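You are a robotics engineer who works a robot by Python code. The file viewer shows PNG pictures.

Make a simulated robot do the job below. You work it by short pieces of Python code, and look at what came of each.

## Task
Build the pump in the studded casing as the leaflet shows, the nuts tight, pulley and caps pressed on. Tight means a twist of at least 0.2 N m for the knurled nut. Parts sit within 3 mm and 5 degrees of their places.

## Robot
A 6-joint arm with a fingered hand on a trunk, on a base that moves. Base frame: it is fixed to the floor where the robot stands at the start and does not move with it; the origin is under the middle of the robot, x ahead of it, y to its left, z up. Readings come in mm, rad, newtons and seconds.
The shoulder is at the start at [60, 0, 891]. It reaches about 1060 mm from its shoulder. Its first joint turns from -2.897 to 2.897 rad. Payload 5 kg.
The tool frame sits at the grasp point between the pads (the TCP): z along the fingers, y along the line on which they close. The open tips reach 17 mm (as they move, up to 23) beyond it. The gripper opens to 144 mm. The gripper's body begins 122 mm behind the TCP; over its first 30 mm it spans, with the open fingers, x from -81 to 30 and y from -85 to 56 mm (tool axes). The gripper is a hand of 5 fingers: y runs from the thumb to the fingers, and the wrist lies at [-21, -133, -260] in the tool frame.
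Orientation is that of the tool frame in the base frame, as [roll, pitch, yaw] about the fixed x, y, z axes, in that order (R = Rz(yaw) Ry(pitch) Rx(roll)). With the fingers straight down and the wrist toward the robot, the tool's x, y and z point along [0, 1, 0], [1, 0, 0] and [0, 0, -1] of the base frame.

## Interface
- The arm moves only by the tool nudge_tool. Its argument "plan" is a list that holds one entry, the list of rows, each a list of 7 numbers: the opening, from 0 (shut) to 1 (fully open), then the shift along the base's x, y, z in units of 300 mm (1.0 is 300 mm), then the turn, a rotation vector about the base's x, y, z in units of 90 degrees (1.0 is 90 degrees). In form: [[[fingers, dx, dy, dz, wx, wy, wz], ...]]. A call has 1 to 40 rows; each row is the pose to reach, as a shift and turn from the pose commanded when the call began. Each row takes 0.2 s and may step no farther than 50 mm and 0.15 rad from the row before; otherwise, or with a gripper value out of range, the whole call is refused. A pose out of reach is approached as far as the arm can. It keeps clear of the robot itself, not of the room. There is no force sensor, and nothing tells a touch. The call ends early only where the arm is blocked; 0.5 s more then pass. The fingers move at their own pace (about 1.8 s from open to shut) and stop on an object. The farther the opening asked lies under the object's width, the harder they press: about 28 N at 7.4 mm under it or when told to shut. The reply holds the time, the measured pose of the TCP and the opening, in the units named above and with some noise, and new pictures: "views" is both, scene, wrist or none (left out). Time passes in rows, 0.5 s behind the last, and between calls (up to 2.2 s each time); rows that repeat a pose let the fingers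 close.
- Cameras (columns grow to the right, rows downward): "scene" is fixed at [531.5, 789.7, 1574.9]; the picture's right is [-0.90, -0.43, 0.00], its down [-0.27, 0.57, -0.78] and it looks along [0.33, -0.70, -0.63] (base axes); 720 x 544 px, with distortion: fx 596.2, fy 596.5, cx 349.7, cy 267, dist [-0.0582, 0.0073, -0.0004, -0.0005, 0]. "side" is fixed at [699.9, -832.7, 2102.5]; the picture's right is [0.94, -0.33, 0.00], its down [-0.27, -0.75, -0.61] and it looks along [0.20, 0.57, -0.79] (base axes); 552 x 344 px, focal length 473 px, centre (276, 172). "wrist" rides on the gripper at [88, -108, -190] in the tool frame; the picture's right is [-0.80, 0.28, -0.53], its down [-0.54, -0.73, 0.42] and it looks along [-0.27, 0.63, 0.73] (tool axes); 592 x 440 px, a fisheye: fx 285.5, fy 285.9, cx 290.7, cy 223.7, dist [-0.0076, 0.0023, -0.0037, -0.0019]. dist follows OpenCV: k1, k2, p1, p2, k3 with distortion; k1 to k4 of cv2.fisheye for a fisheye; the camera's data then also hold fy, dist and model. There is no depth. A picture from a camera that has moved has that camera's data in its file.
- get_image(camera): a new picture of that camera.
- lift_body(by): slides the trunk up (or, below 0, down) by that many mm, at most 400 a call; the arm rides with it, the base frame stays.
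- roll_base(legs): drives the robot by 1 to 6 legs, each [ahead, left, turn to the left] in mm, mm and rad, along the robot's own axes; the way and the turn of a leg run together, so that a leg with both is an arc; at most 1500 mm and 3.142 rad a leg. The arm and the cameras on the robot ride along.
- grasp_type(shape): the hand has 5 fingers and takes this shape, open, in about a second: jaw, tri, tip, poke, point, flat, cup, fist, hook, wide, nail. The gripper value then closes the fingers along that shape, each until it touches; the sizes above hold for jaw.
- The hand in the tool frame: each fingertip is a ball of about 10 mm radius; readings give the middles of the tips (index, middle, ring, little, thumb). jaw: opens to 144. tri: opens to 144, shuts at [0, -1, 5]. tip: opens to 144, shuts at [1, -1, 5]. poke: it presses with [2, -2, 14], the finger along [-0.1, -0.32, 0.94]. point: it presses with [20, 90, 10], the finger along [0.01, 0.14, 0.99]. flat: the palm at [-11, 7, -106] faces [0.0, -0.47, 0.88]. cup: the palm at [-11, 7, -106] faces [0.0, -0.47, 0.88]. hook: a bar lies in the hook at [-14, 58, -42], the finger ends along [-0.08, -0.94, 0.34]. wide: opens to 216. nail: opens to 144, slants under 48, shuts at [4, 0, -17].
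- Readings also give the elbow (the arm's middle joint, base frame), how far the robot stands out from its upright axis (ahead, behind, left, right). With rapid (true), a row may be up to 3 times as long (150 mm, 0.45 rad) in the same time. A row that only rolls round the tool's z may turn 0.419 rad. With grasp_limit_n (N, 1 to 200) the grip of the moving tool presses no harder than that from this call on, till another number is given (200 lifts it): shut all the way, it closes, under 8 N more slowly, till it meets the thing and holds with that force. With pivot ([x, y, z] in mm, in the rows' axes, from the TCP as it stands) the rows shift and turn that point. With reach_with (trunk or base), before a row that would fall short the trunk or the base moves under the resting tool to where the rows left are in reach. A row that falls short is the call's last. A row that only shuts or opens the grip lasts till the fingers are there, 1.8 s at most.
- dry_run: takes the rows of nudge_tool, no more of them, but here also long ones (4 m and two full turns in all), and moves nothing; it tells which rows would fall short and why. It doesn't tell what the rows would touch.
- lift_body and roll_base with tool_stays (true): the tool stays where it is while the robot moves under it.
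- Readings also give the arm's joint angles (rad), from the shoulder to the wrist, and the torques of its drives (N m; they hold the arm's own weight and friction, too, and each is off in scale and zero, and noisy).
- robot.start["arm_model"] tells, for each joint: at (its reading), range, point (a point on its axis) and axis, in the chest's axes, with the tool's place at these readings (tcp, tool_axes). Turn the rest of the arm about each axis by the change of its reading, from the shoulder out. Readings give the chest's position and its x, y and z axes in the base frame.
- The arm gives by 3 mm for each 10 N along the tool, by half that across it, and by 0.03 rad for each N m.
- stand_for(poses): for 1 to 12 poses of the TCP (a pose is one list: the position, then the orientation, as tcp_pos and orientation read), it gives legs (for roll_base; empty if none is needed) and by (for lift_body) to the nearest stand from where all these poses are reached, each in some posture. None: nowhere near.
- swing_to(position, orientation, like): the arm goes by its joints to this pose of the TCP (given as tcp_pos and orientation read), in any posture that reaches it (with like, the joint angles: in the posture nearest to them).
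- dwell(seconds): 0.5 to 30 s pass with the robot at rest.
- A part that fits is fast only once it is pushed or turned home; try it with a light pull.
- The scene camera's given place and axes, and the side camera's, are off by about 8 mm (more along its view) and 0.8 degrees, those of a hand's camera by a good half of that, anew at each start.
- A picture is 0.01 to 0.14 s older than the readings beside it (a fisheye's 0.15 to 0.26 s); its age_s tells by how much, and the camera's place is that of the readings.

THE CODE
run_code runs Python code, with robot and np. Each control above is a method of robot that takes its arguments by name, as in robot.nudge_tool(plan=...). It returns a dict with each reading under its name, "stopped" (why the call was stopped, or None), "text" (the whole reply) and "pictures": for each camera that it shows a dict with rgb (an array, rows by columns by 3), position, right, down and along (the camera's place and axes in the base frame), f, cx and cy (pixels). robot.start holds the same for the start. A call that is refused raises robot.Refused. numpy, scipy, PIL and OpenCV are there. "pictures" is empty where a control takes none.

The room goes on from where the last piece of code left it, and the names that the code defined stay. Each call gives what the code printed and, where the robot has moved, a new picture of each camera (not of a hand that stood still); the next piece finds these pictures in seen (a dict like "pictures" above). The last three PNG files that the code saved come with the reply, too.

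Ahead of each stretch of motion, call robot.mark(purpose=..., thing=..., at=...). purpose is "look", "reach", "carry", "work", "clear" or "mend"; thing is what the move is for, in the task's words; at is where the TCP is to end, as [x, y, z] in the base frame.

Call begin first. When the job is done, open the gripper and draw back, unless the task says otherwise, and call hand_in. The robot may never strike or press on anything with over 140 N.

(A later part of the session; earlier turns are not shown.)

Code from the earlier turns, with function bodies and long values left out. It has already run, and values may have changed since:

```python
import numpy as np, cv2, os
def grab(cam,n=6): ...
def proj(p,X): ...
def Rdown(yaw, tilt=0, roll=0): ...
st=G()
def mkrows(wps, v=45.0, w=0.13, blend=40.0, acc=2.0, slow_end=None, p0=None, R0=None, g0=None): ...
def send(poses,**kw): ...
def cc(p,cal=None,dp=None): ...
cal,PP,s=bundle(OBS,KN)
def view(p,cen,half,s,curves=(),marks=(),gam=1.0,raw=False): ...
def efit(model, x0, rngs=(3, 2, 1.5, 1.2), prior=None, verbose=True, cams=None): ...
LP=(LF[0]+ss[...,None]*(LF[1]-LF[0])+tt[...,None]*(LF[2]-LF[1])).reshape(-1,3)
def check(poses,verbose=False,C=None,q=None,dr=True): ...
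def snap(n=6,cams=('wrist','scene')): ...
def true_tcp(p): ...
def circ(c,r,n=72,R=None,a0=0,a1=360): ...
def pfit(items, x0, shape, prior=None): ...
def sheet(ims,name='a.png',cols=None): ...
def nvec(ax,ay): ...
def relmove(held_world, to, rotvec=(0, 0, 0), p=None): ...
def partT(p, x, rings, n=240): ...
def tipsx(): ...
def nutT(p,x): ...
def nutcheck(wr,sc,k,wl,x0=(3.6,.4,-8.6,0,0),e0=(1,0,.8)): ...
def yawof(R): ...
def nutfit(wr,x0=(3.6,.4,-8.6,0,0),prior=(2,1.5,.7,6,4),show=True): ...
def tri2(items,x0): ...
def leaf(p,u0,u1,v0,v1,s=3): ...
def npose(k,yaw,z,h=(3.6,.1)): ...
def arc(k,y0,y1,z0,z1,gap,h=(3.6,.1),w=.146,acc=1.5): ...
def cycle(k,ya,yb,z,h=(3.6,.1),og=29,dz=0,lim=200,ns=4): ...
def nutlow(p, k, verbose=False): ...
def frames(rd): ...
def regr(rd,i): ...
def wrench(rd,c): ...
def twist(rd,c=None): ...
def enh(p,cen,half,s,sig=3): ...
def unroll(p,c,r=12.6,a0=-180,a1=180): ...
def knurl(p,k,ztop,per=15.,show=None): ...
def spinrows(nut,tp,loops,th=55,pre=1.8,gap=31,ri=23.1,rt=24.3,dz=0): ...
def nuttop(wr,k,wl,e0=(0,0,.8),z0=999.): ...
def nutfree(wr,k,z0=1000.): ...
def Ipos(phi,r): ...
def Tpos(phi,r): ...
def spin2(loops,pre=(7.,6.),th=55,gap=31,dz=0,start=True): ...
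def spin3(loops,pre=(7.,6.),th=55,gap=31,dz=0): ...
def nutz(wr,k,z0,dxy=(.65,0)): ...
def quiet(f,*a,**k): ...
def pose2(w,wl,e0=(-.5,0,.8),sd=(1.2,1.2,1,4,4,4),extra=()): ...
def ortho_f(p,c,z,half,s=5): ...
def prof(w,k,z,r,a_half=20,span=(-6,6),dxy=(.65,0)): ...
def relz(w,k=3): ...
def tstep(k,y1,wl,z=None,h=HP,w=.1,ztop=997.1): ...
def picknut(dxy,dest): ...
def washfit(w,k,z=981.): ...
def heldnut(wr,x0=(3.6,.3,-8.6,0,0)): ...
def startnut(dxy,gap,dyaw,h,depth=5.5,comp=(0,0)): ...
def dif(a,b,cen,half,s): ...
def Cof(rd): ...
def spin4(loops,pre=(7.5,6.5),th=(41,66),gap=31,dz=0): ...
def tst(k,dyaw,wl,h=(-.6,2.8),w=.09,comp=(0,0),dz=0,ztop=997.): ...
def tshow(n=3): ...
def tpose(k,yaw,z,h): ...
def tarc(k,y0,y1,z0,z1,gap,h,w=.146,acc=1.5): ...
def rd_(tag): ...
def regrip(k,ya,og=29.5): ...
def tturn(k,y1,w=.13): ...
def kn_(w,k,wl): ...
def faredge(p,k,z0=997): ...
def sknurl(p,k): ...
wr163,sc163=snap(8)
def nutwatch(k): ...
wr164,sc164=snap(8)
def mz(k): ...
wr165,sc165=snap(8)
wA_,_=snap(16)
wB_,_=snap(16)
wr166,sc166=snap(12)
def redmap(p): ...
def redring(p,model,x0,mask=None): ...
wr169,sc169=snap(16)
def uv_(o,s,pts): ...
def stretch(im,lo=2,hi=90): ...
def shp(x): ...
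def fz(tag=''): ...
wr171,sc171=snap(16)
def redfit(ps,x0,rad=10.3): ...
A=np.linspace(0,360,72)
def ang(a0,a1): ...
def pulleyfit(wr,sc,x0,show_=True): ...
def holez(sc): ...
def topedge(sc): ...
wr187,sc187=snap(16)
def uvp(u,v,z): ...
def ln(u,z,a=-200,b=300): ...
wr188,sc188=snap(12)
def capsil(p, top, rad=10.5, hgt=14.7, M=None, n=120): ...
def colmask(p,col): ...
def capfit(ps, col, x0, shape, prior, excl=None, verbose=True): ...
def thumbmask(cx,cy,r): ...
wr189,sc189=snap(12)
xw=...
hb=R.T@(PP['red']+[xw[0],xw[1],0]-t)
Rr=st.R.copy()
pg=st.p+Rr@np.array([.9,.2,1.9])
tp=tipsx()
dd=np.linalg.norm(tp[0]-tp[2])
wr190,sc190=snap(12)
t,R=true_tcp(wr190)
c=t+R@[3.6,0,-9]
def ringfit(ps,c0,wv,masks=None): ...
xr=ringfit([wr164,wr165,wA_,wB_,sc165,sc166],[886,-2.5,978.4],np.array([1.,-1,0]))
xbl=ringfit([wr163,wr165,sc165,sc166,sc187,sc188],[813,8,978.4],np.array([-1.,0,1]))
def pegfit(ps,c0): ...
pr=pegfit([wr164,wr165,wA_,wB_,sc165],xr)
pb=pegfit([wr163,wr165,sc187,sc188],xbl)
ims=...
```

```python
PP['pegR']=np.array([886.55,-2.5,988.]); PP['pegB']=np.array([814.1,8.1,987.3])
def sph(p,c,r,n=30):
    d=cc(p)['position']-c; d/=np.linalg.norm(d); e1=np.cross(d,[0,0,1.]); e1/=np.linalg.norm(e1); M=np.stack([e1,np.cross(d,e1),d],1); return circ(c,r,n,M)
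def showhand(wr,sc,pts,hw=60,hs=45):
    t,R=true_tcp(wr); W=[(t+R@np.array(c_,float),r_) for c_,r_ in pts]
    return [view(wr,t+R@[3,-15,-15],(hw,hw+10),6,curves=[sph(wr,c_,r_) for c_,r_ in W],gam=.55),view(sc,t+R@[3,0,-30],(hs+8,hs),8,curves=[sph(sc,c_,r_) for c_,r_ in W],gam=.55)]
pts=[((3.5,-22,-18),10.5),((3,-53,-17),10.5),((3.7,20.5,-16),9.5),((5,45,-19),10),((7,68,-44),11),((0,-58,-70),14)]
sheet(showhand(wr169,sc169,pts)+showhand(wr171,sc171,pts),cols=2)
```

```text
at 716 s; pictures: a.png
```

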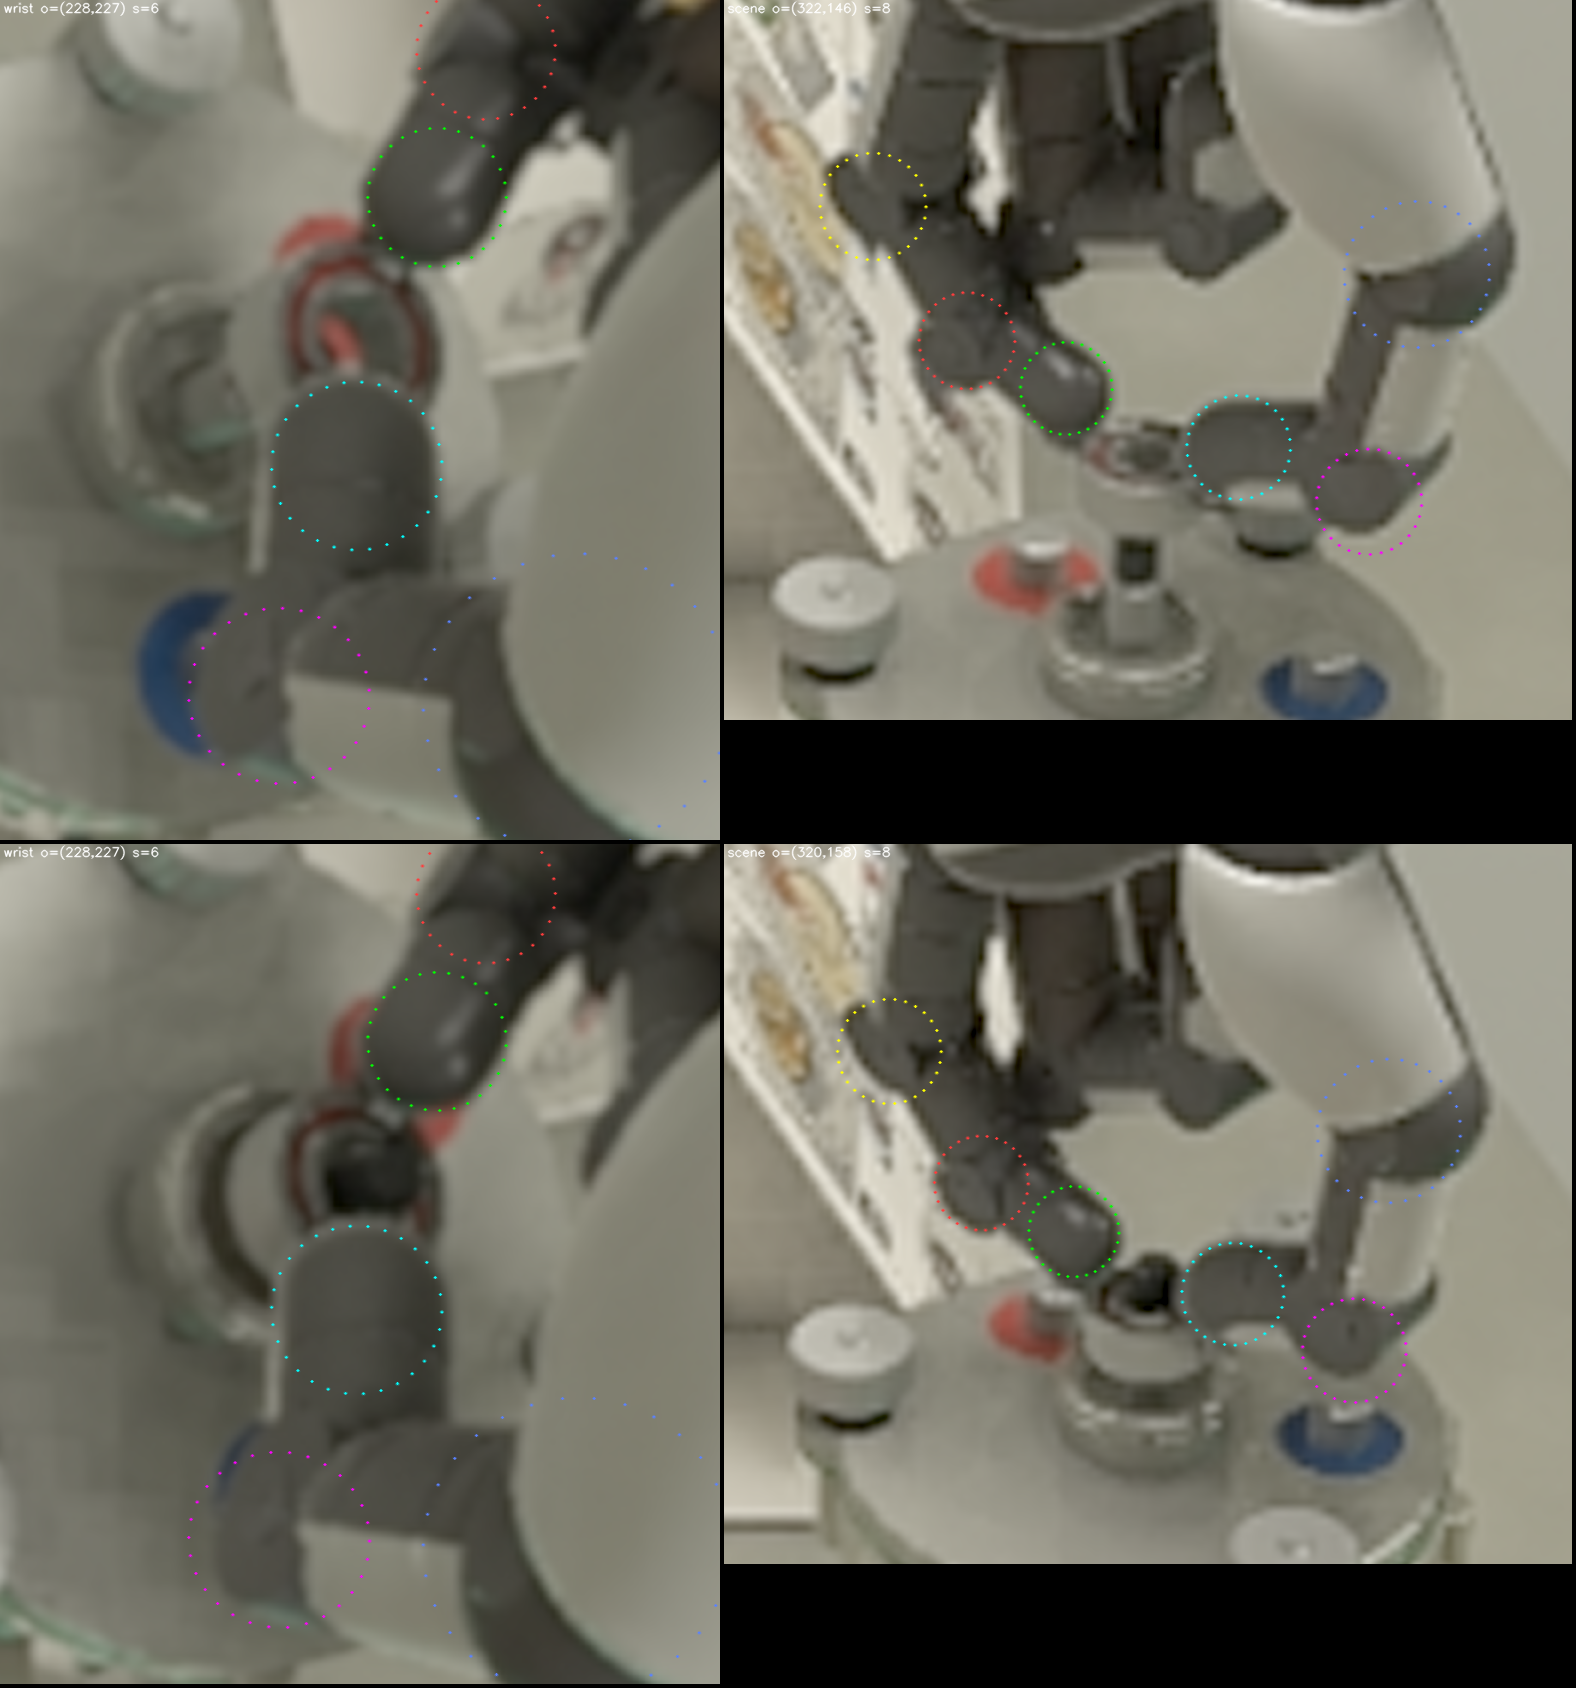

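```python
Rg=Rdown(17); e=np.array([.6,-.6,.7]); hC=np.array([3.4,-1.0,-8.2])
pg=PP['pegR']+[.4,-1.2,15+7]-Rg@hC-e
robot.mark(purpose="carry",thing="red cap",at=[float(v) for v in pg])
rows=mkrows([(st.p+[-20,12,105],None,0),(np.array([1030,150,1060.]),Rdown(-8),0),(pg+[0,0,62],Rg,0),(pg,Rg,0)],v=36,blend=[50,80,32],slow_end=(22,9),acc=2.5)
q=check(rows)
for p,R,g in rows[-12:]: print(p.round(0),round(yawof(R)))
r=send(rows); fz()
wr191,sc191=snap(16); t,R=pose2(wr191,['bolt3','nut2','nut3','nut1']); c=t+R@hC
sheet([view(wr191,c-[0,0,8],40,10,curves=[capsil(wr191,c,10.5),circ(PP['pegR']-[0,0,9.3],13.56,40)],gam=.6),view(sc191,c-[0,0,8],28,14,curves=[capsil(sc191,c,10.5)[::2],circ(PP['pegR'],6.2,20)],gam=.6)],cols=2)
```

```text
n 22 min clear [31 41  2] max dq 0.15 min|q6| 0.64 q end [-0.88  0.1   0.    2.27 -1.19  0.64  1.52]
every row is in reach
[1020.  125. 1057.] -5
[ 991.  105. 1060.] -1
[ 966.   80. 1061.] 3
[ 942.   53. 1062.] 8
[ 918.   27. 1062.] 12
[ 896.    2. 1058.] 16
[ 889.   -6. 1039.] 17
[ 888.   -6. 1026.] 17
[ 888.   -6. 1017.] 17
[ 888.   -6. 1008.] 17
[ 888.   -6. 1003.] 17
[ 888.   -6. 1001.] 17
t 721.7 tcp [889.2, -7.7, 1001.6] yaw 16.8 gap 11.6 q [-0.87  0.1   2.26 -1.18  0.64  1.5 ] tq [  0.6 -12.9 -18.3  -1.1  -0.2  -0. ] chest 1180.4 tips [3.8, 16.2, -15.5] [-12.1, -2.9, -84.2] [3.9, -19.2, -17.3]
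  rows 22 err [ 0.9 -1.6  0.5] [-0.005  0.002 -0.004]
     F [ 0.9  0.3 -0.8] tips [[3.4, 16.4, -15.9], [3.8, -19.0, -16.9]] d 35.4
  cam-tcp err [0.8  0.62 1.54] [-0.005  0.003  0.002]
dp [-0.73 -0.85 -1.57  1.31 -1.46 -0.63] res [[0.0, -0.2], [0.1, 0.1], [-0.0, 0.2], [-0.1, -0.1]] true-cmd [ 0.07 -0.24 -0.03]
at 722 s; pictures: scene, wrist, side, a.png
```

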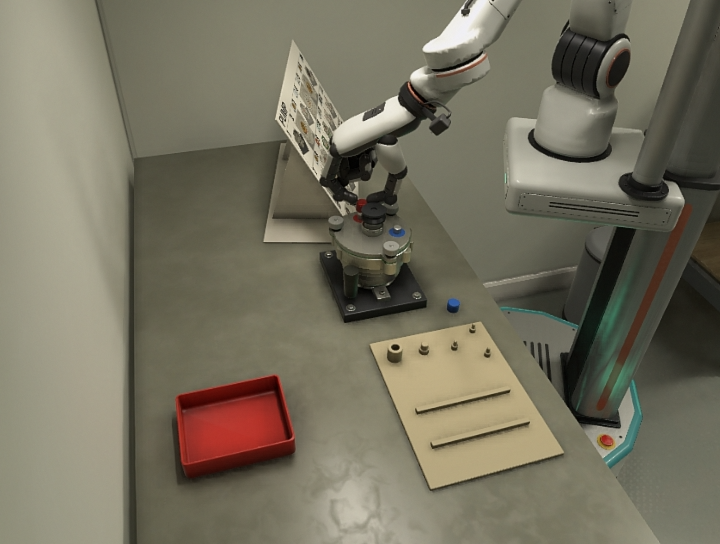

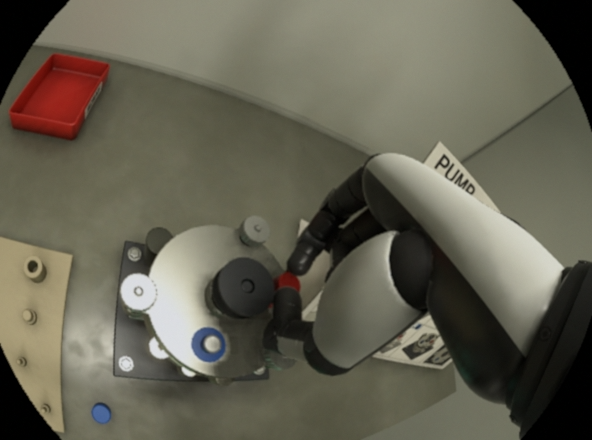

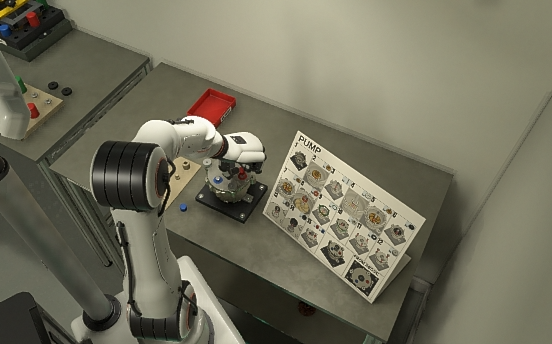

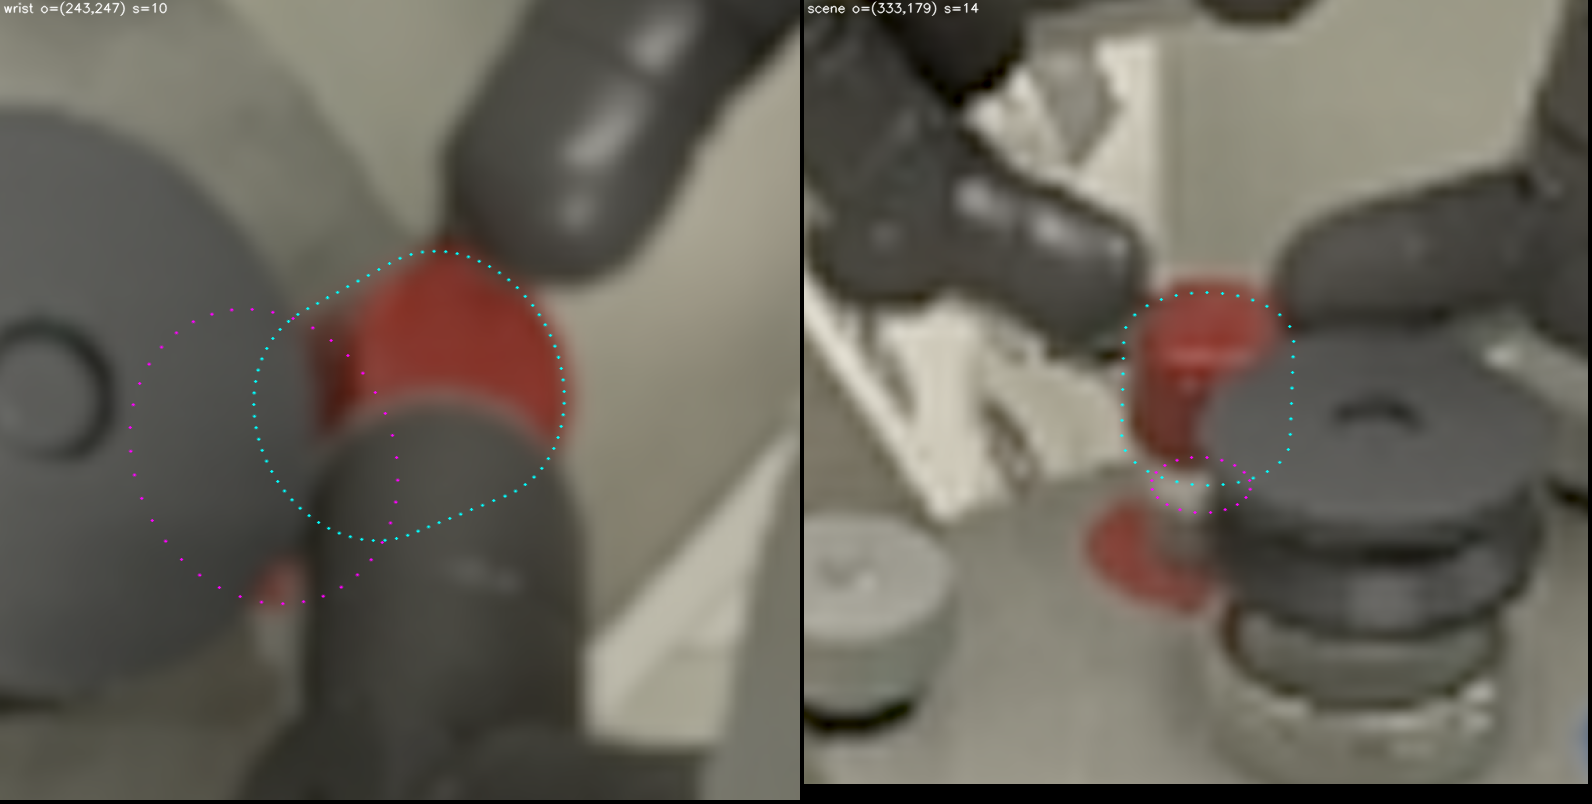

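```python
t,R=true_tcp(wr191); c=t+R@hC
t0,R0=true_tcp(wr190); c0=t0+R0@hC
sheet([view(wr191,c-[0,0,4],22,18,gam=.7),view(sc191,c-[0,0,12],16,25,gam=.7),view(wr190,c0-[0,0,4],22,18,gam=.5),view(sc190,c0-[0,0,7],12,33,gam=.6)],cols=2)
```

```text
at 722 s; pictures: a.png
```

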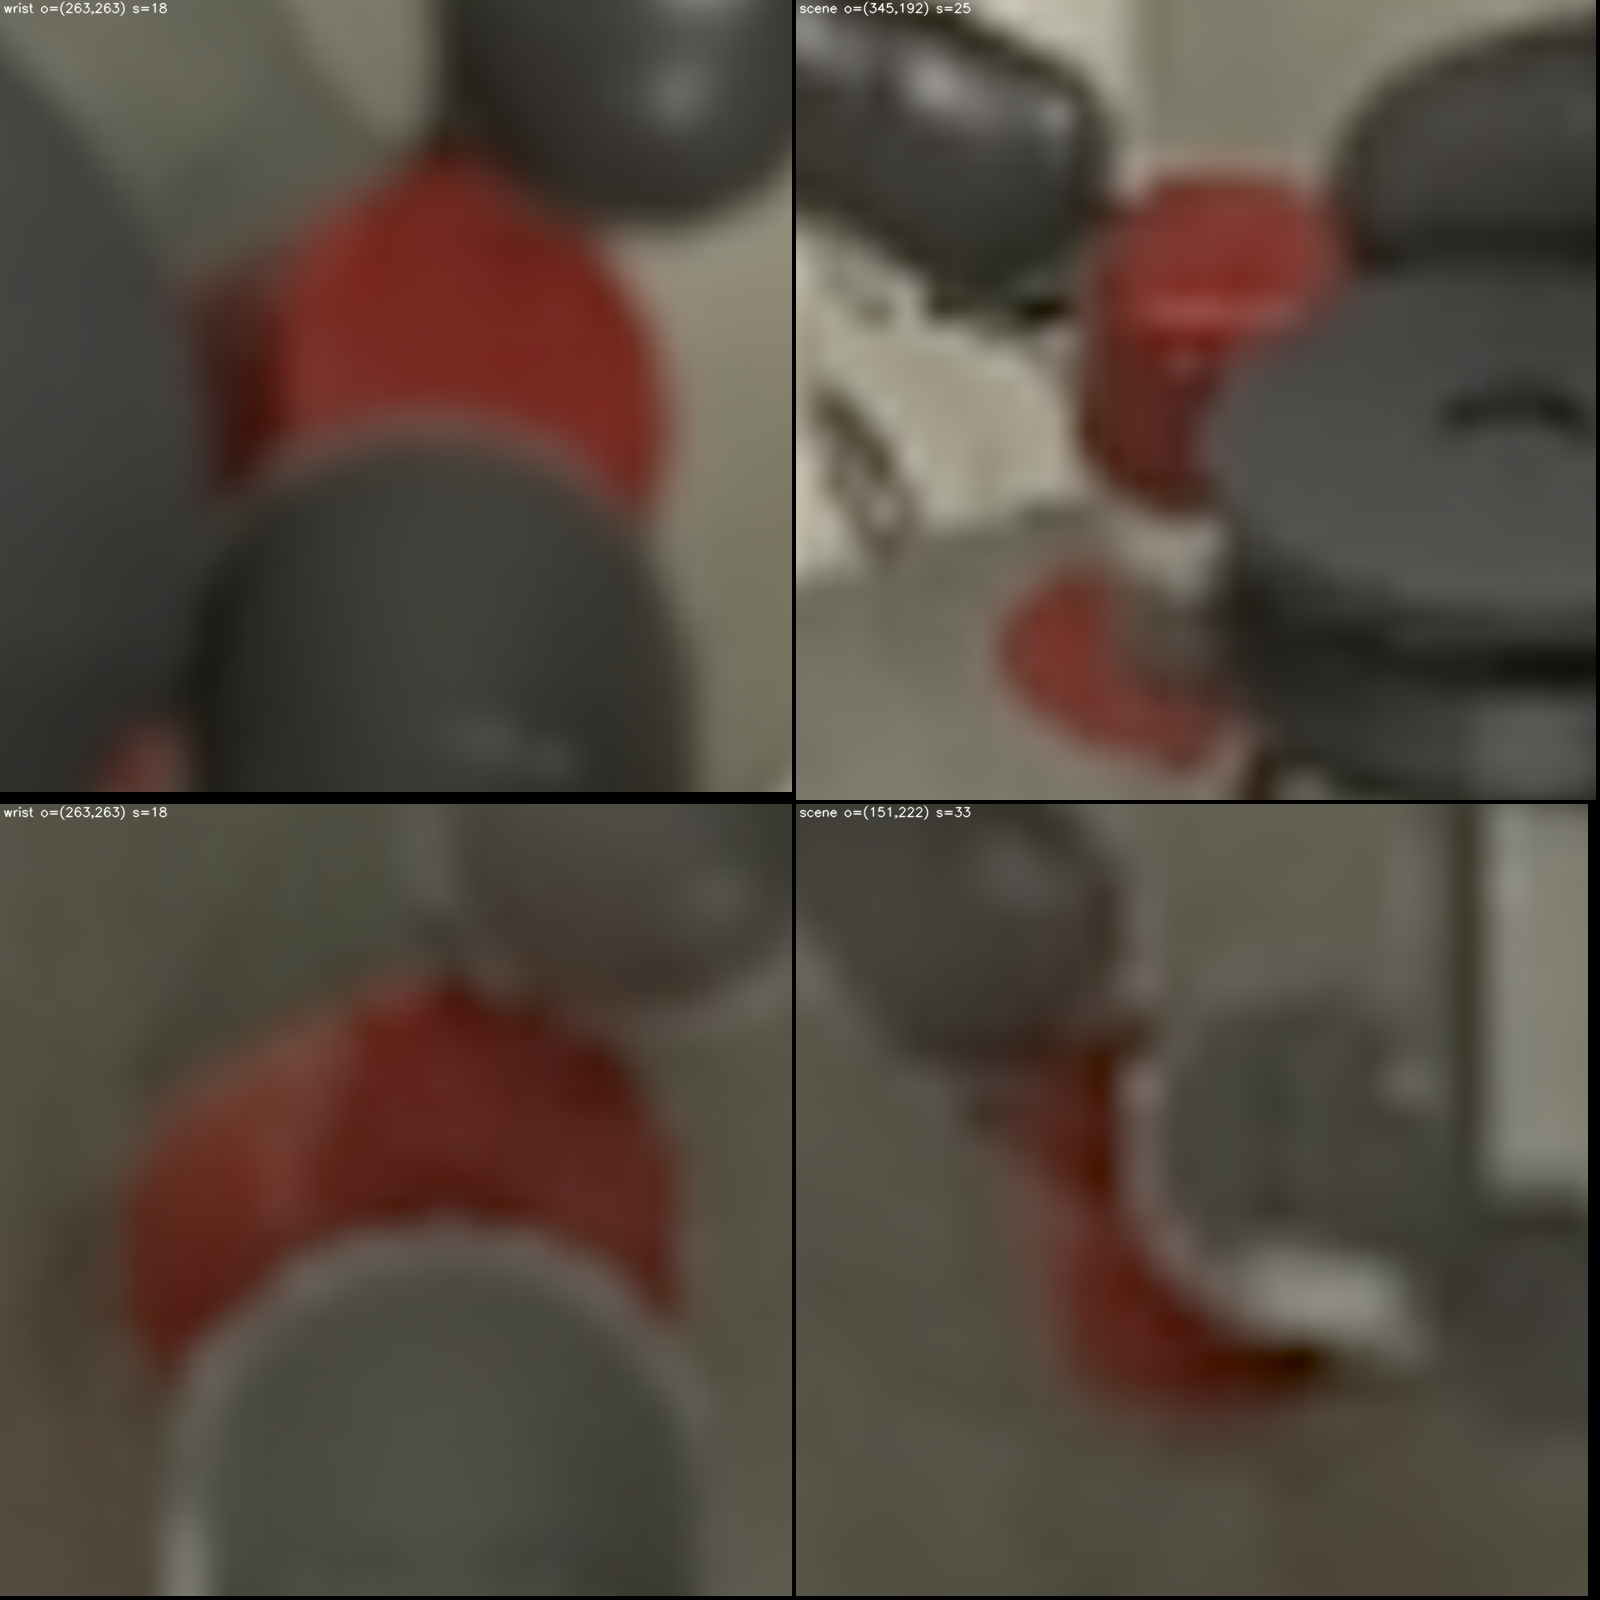

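```python
from scipy.spatial import ConvexHull
def hullcurve(p,rings):
    P=np.vstack([r_[:-1] for r_ in rings]); uv=proj(cc(p),P); h=ConvexHull(uv).vertices
    Q=P[np.r_[h,h[:1]]]; u=uv[np.r_[h,h[:1]]]; s=np.r_[0,np.cumsum(np.linalg.norm(np.diff(u,axis=0),axis=1))]
    ss=np.linspace(0,s[-1],300); return np.stack([np.interp(ss,s,Q[:,k]) for k in range(3)],1)
def caprings(w,x): return partT(w,x[:5],[(0,x[5]-1.1),(1.1,x[5]),(x[6],x[5]),(.55,x[5]-.55)],n=360)
def shp(x):
    r1=caprings(wr191,x); r0=caprings(wr190,x)
    return [hullcurve(wr191,r1[:3]),r1[1],hullcurve(wr190,r0[:3]),hullcurve(sc191,r1[:3]),r1[3]]
items=[(wr191,0,uv_((263,263),18,[(430,150),(330,205),(672,400),(640,290),(665,490),(600,235)])),
       (wr191,1,uv_((263,263),18,[(275,370),(292,270)])),
       (wr190,2,uv_((263,263),18,[(120-10,466-12),(160-10,306-12),(280-10,236-12),(150-10,566-12)])),
       (sc191,3,uv_((345,192),25,[(434,163),(344,188),(289,290),(276,400),(304,485),(384,520),(556,255)])),
       (sc191,4,uv_((345,192),25,[(419,315)]))]
xc=pfit(items,[3.4,-1,-9,0,0,10.3,15],shp,prior=np.array([3,3,2,8,8,.5,.5]))
t,R=true_tcp(wr191); cC=t+R@xc[:3]; nC=R@nvec(xc[3],xc[4]); print('top',cC,'tilt',np.degrees(nC[:2]),'bottom',cC-xc[6]*nC,'peg',PP['pegR'])
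cv=shp(xc)
sheet([view(wr191,c-[0,0,4],22,18,curves=[cv[0][::5],cv[1][::3]],gam=.7),view(sc191,c-[0,0,12],16,25,curves=[cv[3][::5],cv[4][::4],circ(PP['pegR'],6.2,20),circ(PP['pegR']-[0,0,9.3],13.56,40)],gam=.7)],cols=2)
```

```text
pfit [  3.54  -1.58 -11.44  -1.71  -0.99  10.47  15.86] res [-0.4  0.5 -0.  -0.1 -0.1  0.   0.2 -0.   0.  -0.2  0.  -0.1 -0.3  0.1  0.5  0.1 -0.1 -0.3  1.  -0.3  0.  -0.1 -0.4 -0.1 -0.   0.1  0.5]
top [ 885.84    -3.343 1012.501] tilt [-0.325 -1.738] bottom [885.93   -2.862 996.651] peg [886.55  -2.5  988.  ]
at 722 s; pictures: a.png
```

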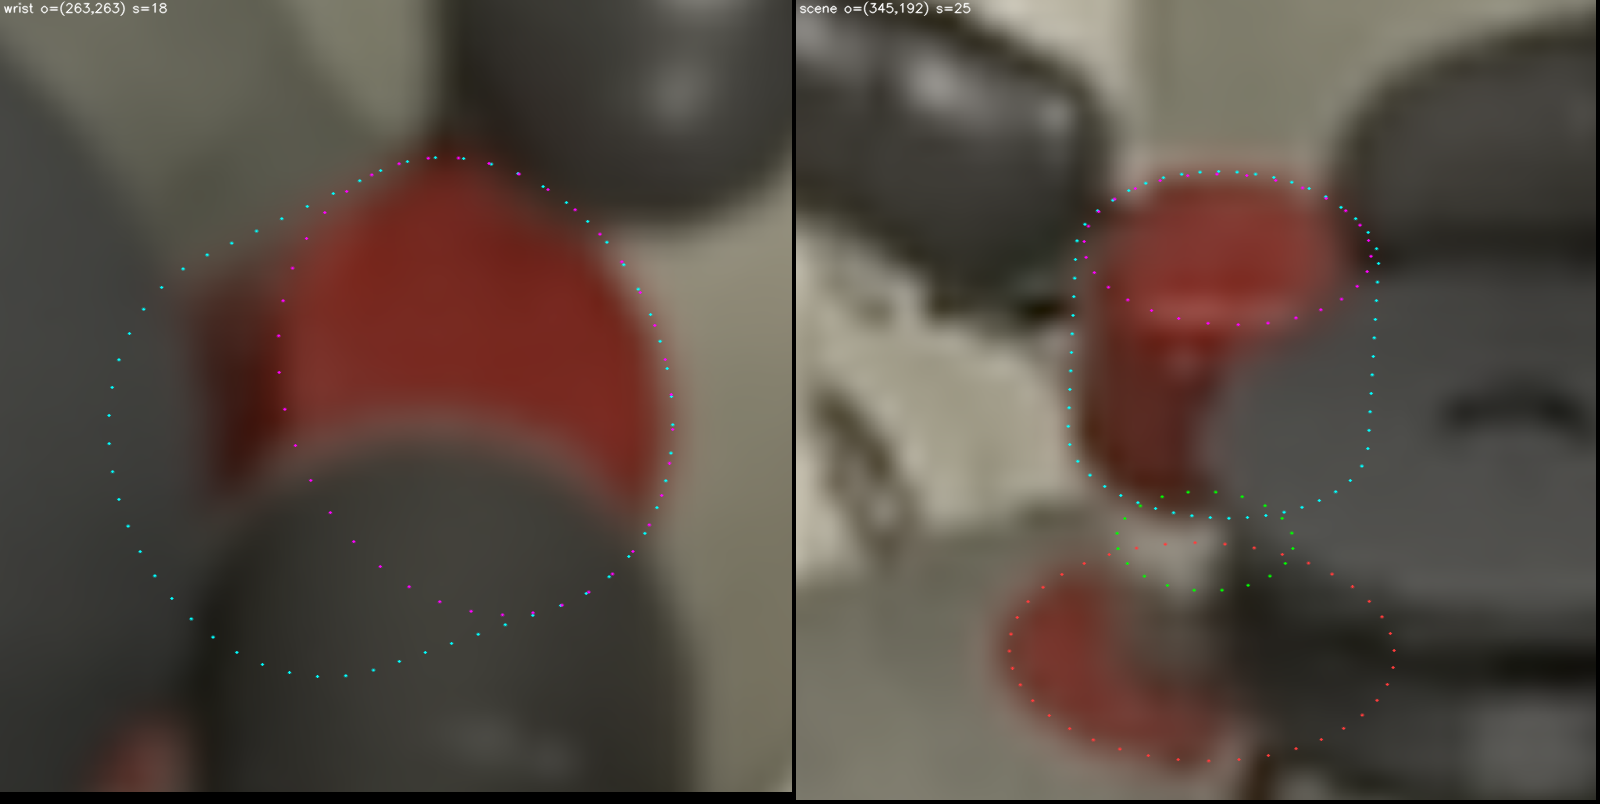

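```python
bot=cC-xc[6]*nC
pA,RA=relmove(bot,PP['pegR']+[0,0,2.5],np.cross(nC,[0,0,1.])*.6,wr191); pB=pA-[0,0,6.5]
robot.mark(purpose="work",thing="red cap",at=[float(v) for v in pB])
r=send(mkrows([(pA,RA,0),(pB,RA,0)],v=2.6,blend=1,acc=1)); fz()
wr192,sc192=snap(16); t,R=pose2(wr192,['bolt3','nut2','nut3']); c=t+R@xc[:3]; print(c)
rr=caprings(wr192,xc)
sheet([view(wr192,c-[0,0,4],22,18,curves=[hullcurve(wr192,rr[:3])[::5],rr[1][::3]],gam=.7),view(sc192,c-[0,0,12],16,25,curves=[hullcurve(sc192,rr[:3])[::5],rr[3][::4],circ(PP['pegR'],6.2,20),circ(PP['pegR']-[0,0,9.3],13.56,40)],gam=.7)],cols=2)
```

```text
t 723.4 tcp [889.3, -5.5, 989.9] yaw 16.9 gap 10.2 q [-0.87  0.14  2.26 -1.2   0.64  1.52] tq [ -0.8 -11.9 -16.9  -0.9  -0.5   0.2] chest 1180.5 tips [3.8, 13.9, -15.5] [-12.1, -2.9, -84.2] [2.7, -17.0, -18.5]
  rows 6 err [0.4 0.1 1.4] [ 0.     0.001 -0.002]
     F [ 1.   3.1 -4.6] tips [[3.2, 14.6, -16.7], [2.4, -17.1, -18.4]] d 31.8
  cam-tcp err [-0.19  0.25  2.84] [0.003 0.004 0.003]
dp [ 1.11 -1.22 -1.32  2.89 -4.76 -1.48] res [[0.2, -0.7], [0.0, 0.1], [-0.1, 0.1]] true-cmd [ 0.92 -0.97  1.52]
[ 887.33    -3.531 1001.427]
at 723 s; pictures: scene, wrist, side, a.png
```

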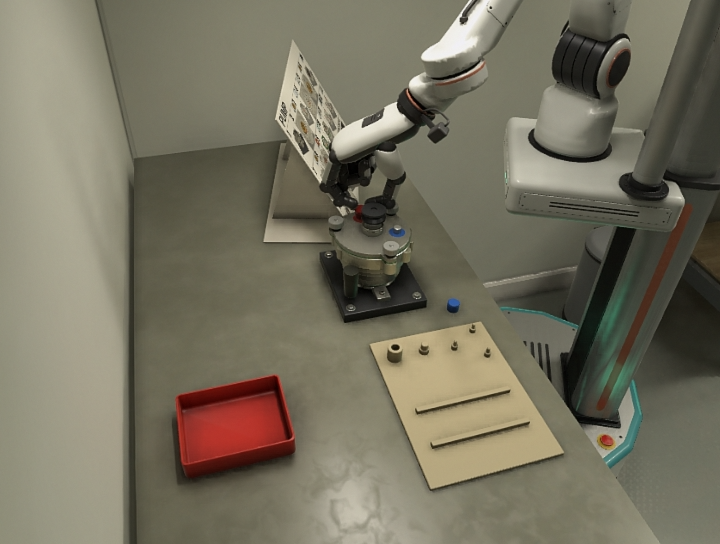

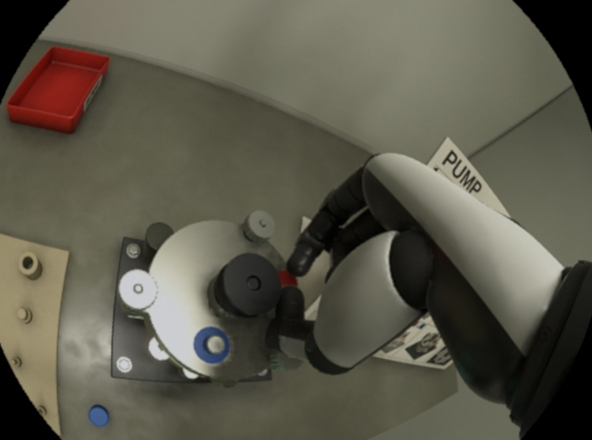

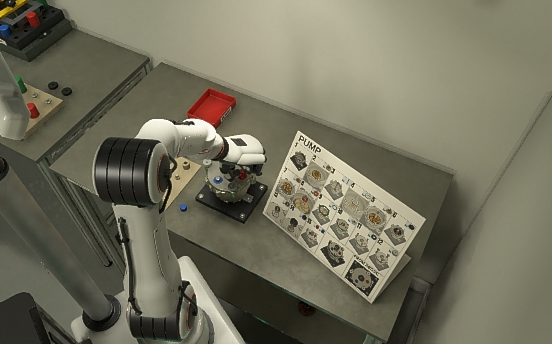

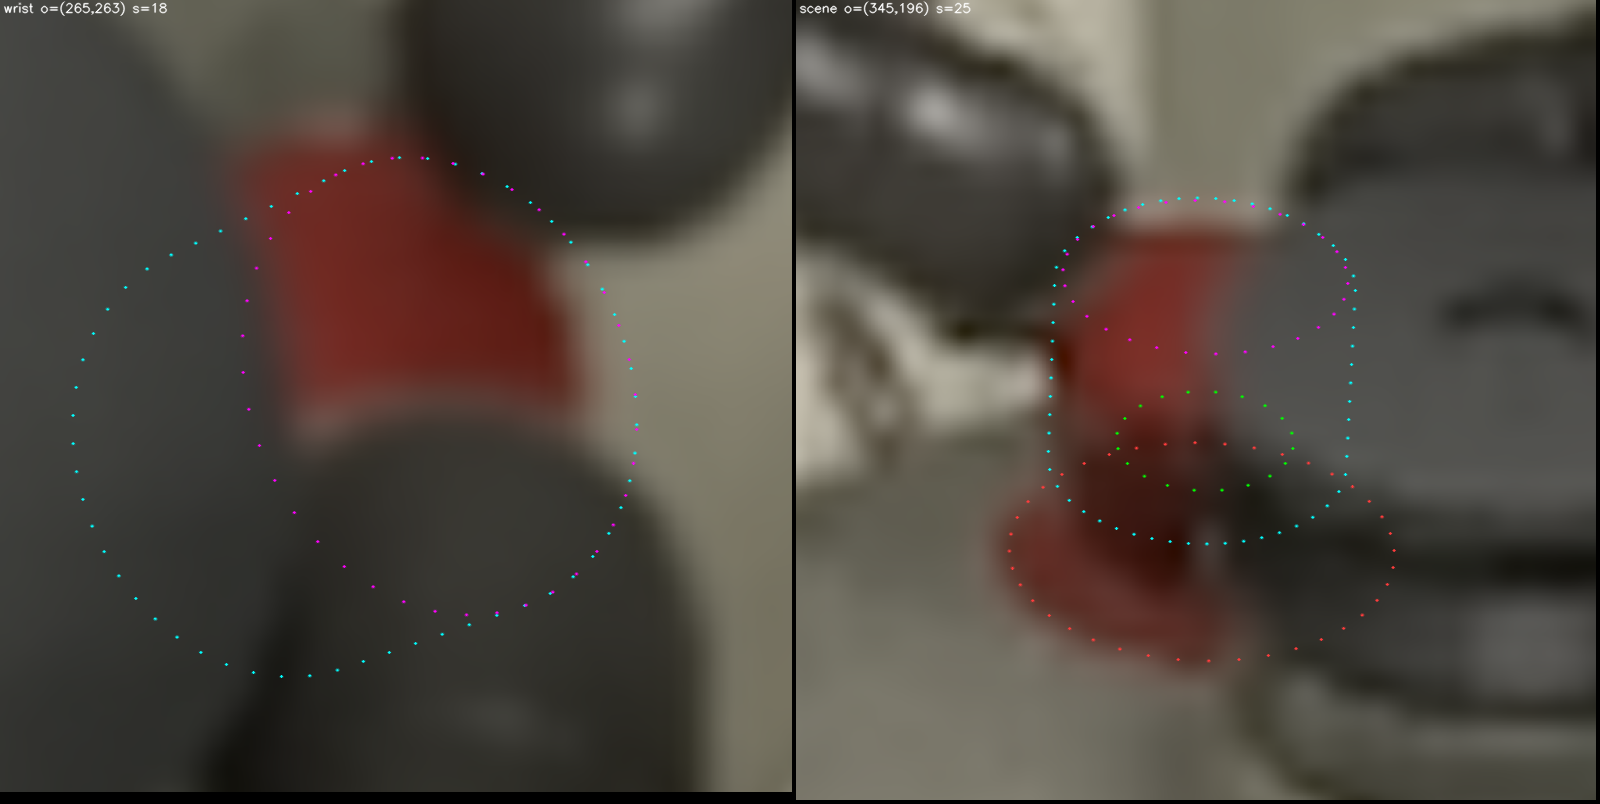

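```python
def shp(x):
    r1=caprings(wr192,np.r_[x,10.45,15.9])
    return [hullcurve(wr192,r1[:3]),r1[1],hullcurve(sc192,r1[:3]),r1[3]]
items=[(wr192,0,uv_((265,263),18,[(345,112),(250,140),(590,385),(565,290)])),
       (sc192,2,uv_((345,196),25,[(394,215),(262,345),(369,575),(285,505),(270,430)])),
       (sc192,3,uv_((345,196),25,[(354,425),(300,395)]))]
xc2=pfit(items,[5.5,-1,-9,15,0],shp,prior=np.array([3,2,3,20,10]))
t,R=true_tcp(wr192); cC=t+R@xc2[:3]; nC=R@nvec(xc2[3],xc2[4]); print('top',cC,'tilt',np.degrees(np.arcsin(nC[:2])),'bottom',cC-15.9*nC,'peg',PP['pegR'],'peg in tool',R.T@(PP['pegR']-t))
cv=shp(xc2); sd192=grab('side',16)
sheet([view(wr192,c-[0,0,4],22,18,curves=[cv[0][::5],cv[1][::3]],gam=.6),view(sc192,c-[0,0,12],16,25,curves=[cv[2][::5],cv[3][::4],circ(PP['pegR'],6.2,20),circ(PP['pegR']-[0,0,9.3],13.56,40)],gam=.5),view(sd192,c-[0,0,12],16,25,gam=.6),view(sc192,c-[0,0,12],16,25,gam=.4)],cols=2)
```

```text
pfit [  8.41  -1.48 -11.51  14.66   4.67] res [-0.8  0.1 -0.3  0.1  0.3  0.4 -0.3  0.2  0.2  0.3 -0.   0.3 -0.1 -0.3 -0.   0.1]
top [ 885.991    1.159 1001.446] tilt [ 0.191 16.045] bottom [885.938  -3.236 986.166] peg [886.55  -2.5  988.  ] peg in tool [ 4.903 -1.944  1.977]
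at 723 s; pictures: a.png
```

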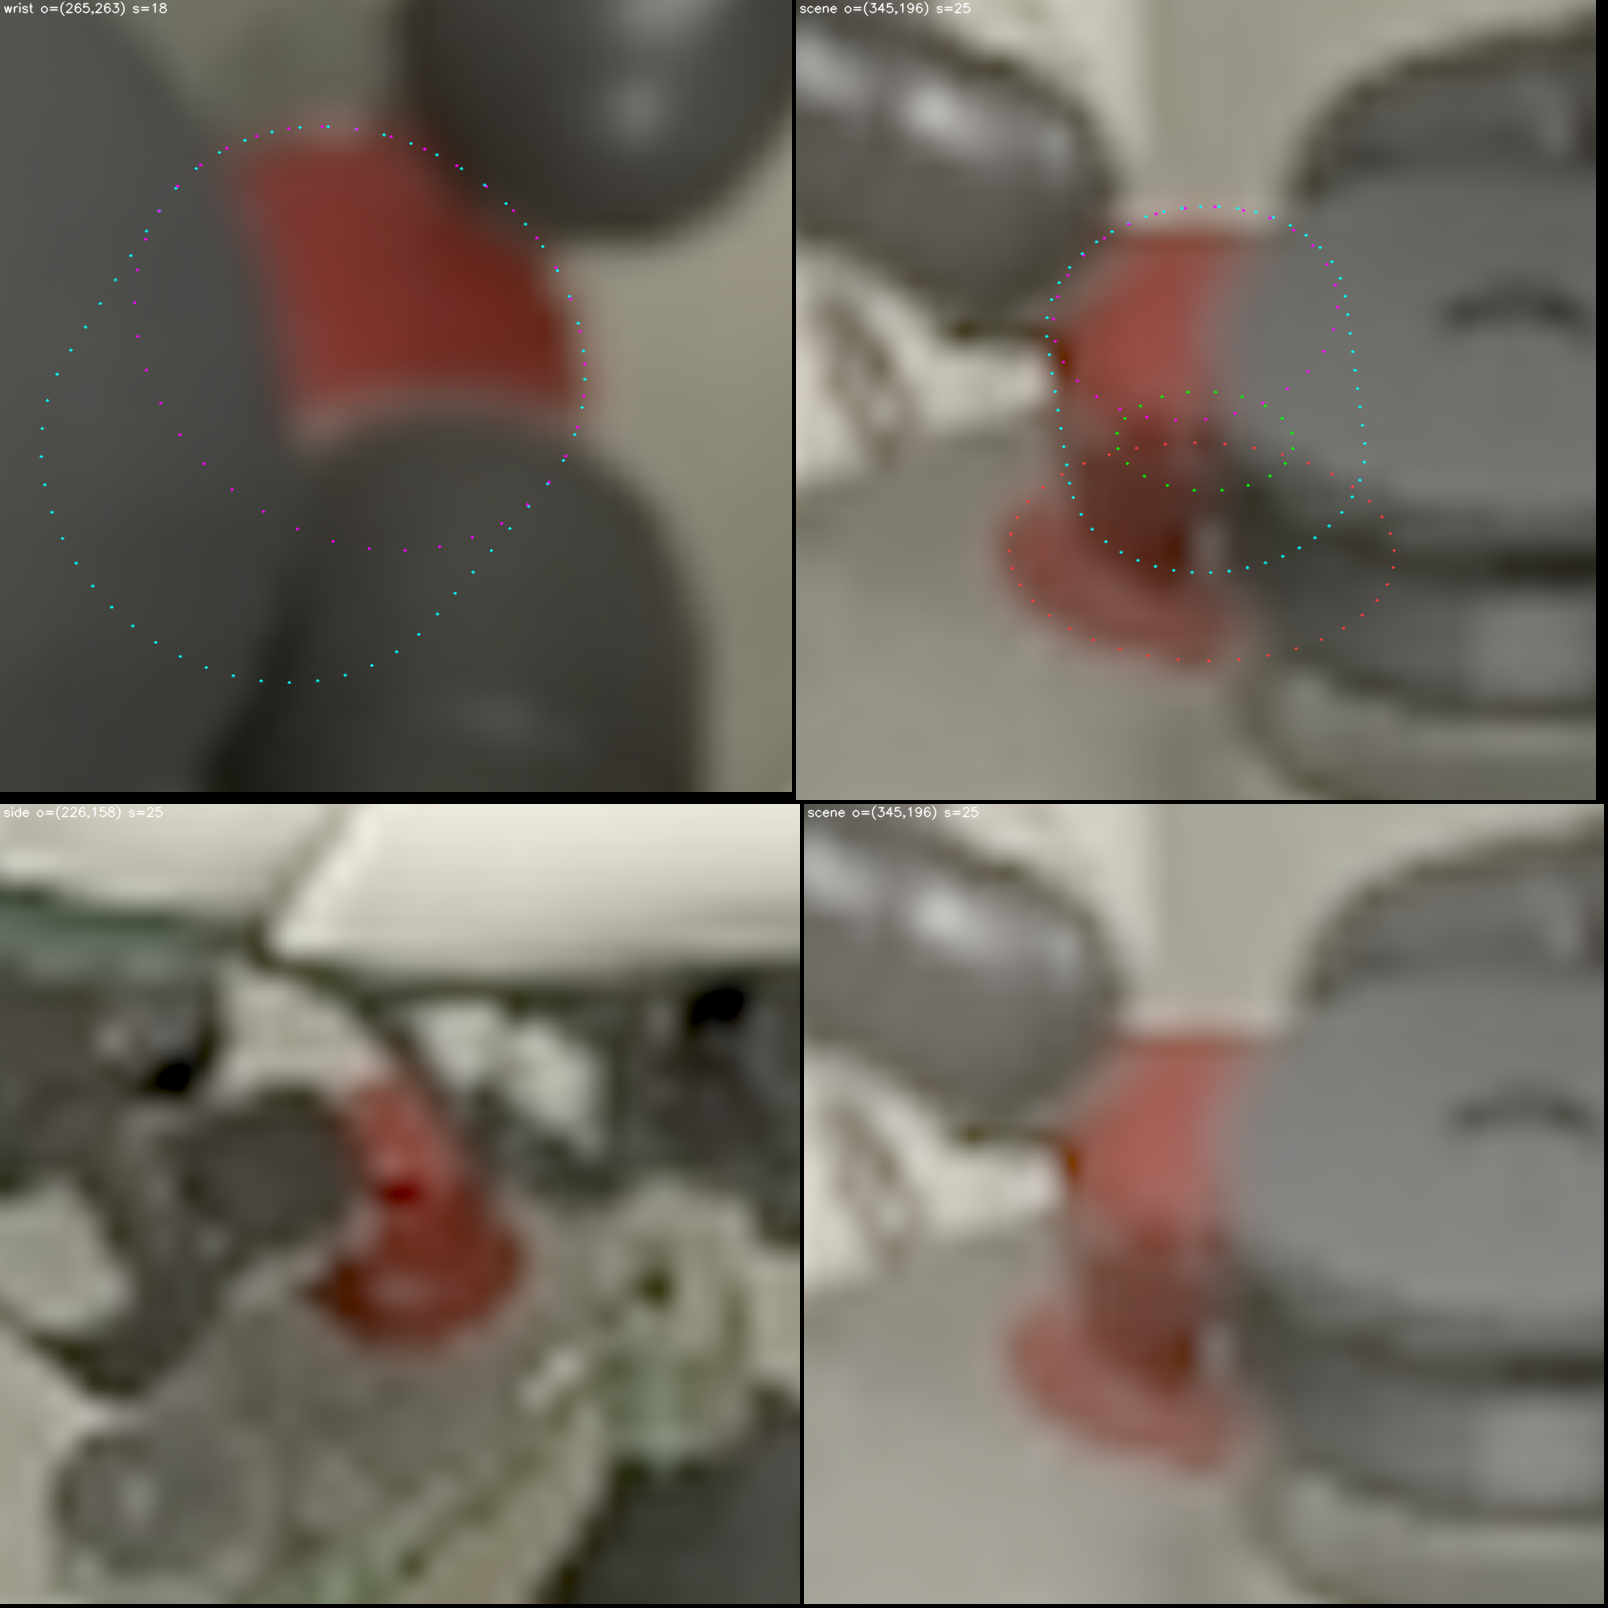

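```python
robot.mark(purpose="mend",thing="red cap",at=[float(v) for v in st.p])
r=send([(st.p+[0,0,.8],st.R,24),(st.p+[0,0,1.0],st.R,25)]); fz()
wr193,sc193=snap(16); sd193=grab('side',12); t,R=pose2(wr193,['bolt3','nut2','nut3']); c=PP['pegR']+[0,0,12]
sheet([view(wr193,c-[0,0,4],28,14,gam=.6),view(sc193,c-[0,0,12],16,25,gam=.5),view(sd193,c-[0,0,12],16,25,gam=.6)],cols=2)
```

```text
t 725.0 tcp [889.0, -6.1, 989.7] yaw 16.9 gap 25.4 q [-0.87  0.13  2.26 -1.2   0.64  1.53] tq [ -0.4 -13.4 -17.3  -1.1  -0.1   0. ] chest 1180.4 tips [3.6, 22.8, -16.4] [-13.0, -5.1, -66.7] [2.5, -24.8, -18.0]
  rows 2 err [ 0.1 -0.5  0.2] [-0.001  0.003 -0.002]
     F [ 0.4  0.1 -0.3] tips [[2.5, 23.8, -16.7], [2.2, -23.4, -18.3]] d 47.2
  cam-tcp err [ 0.1  -0.29  0.51] [0.    0.004 0.002]
dp [ 0.29 -0.51 -0.25  1.7  -0.77 -0.68] res [[0.0, -0.2], [0.1, 0.0], [-0.1, 0.1]] true-cmd [ 0.39 -0.8   0.26]
at 725 s; pictures: scene, wrist, side, a.png
```

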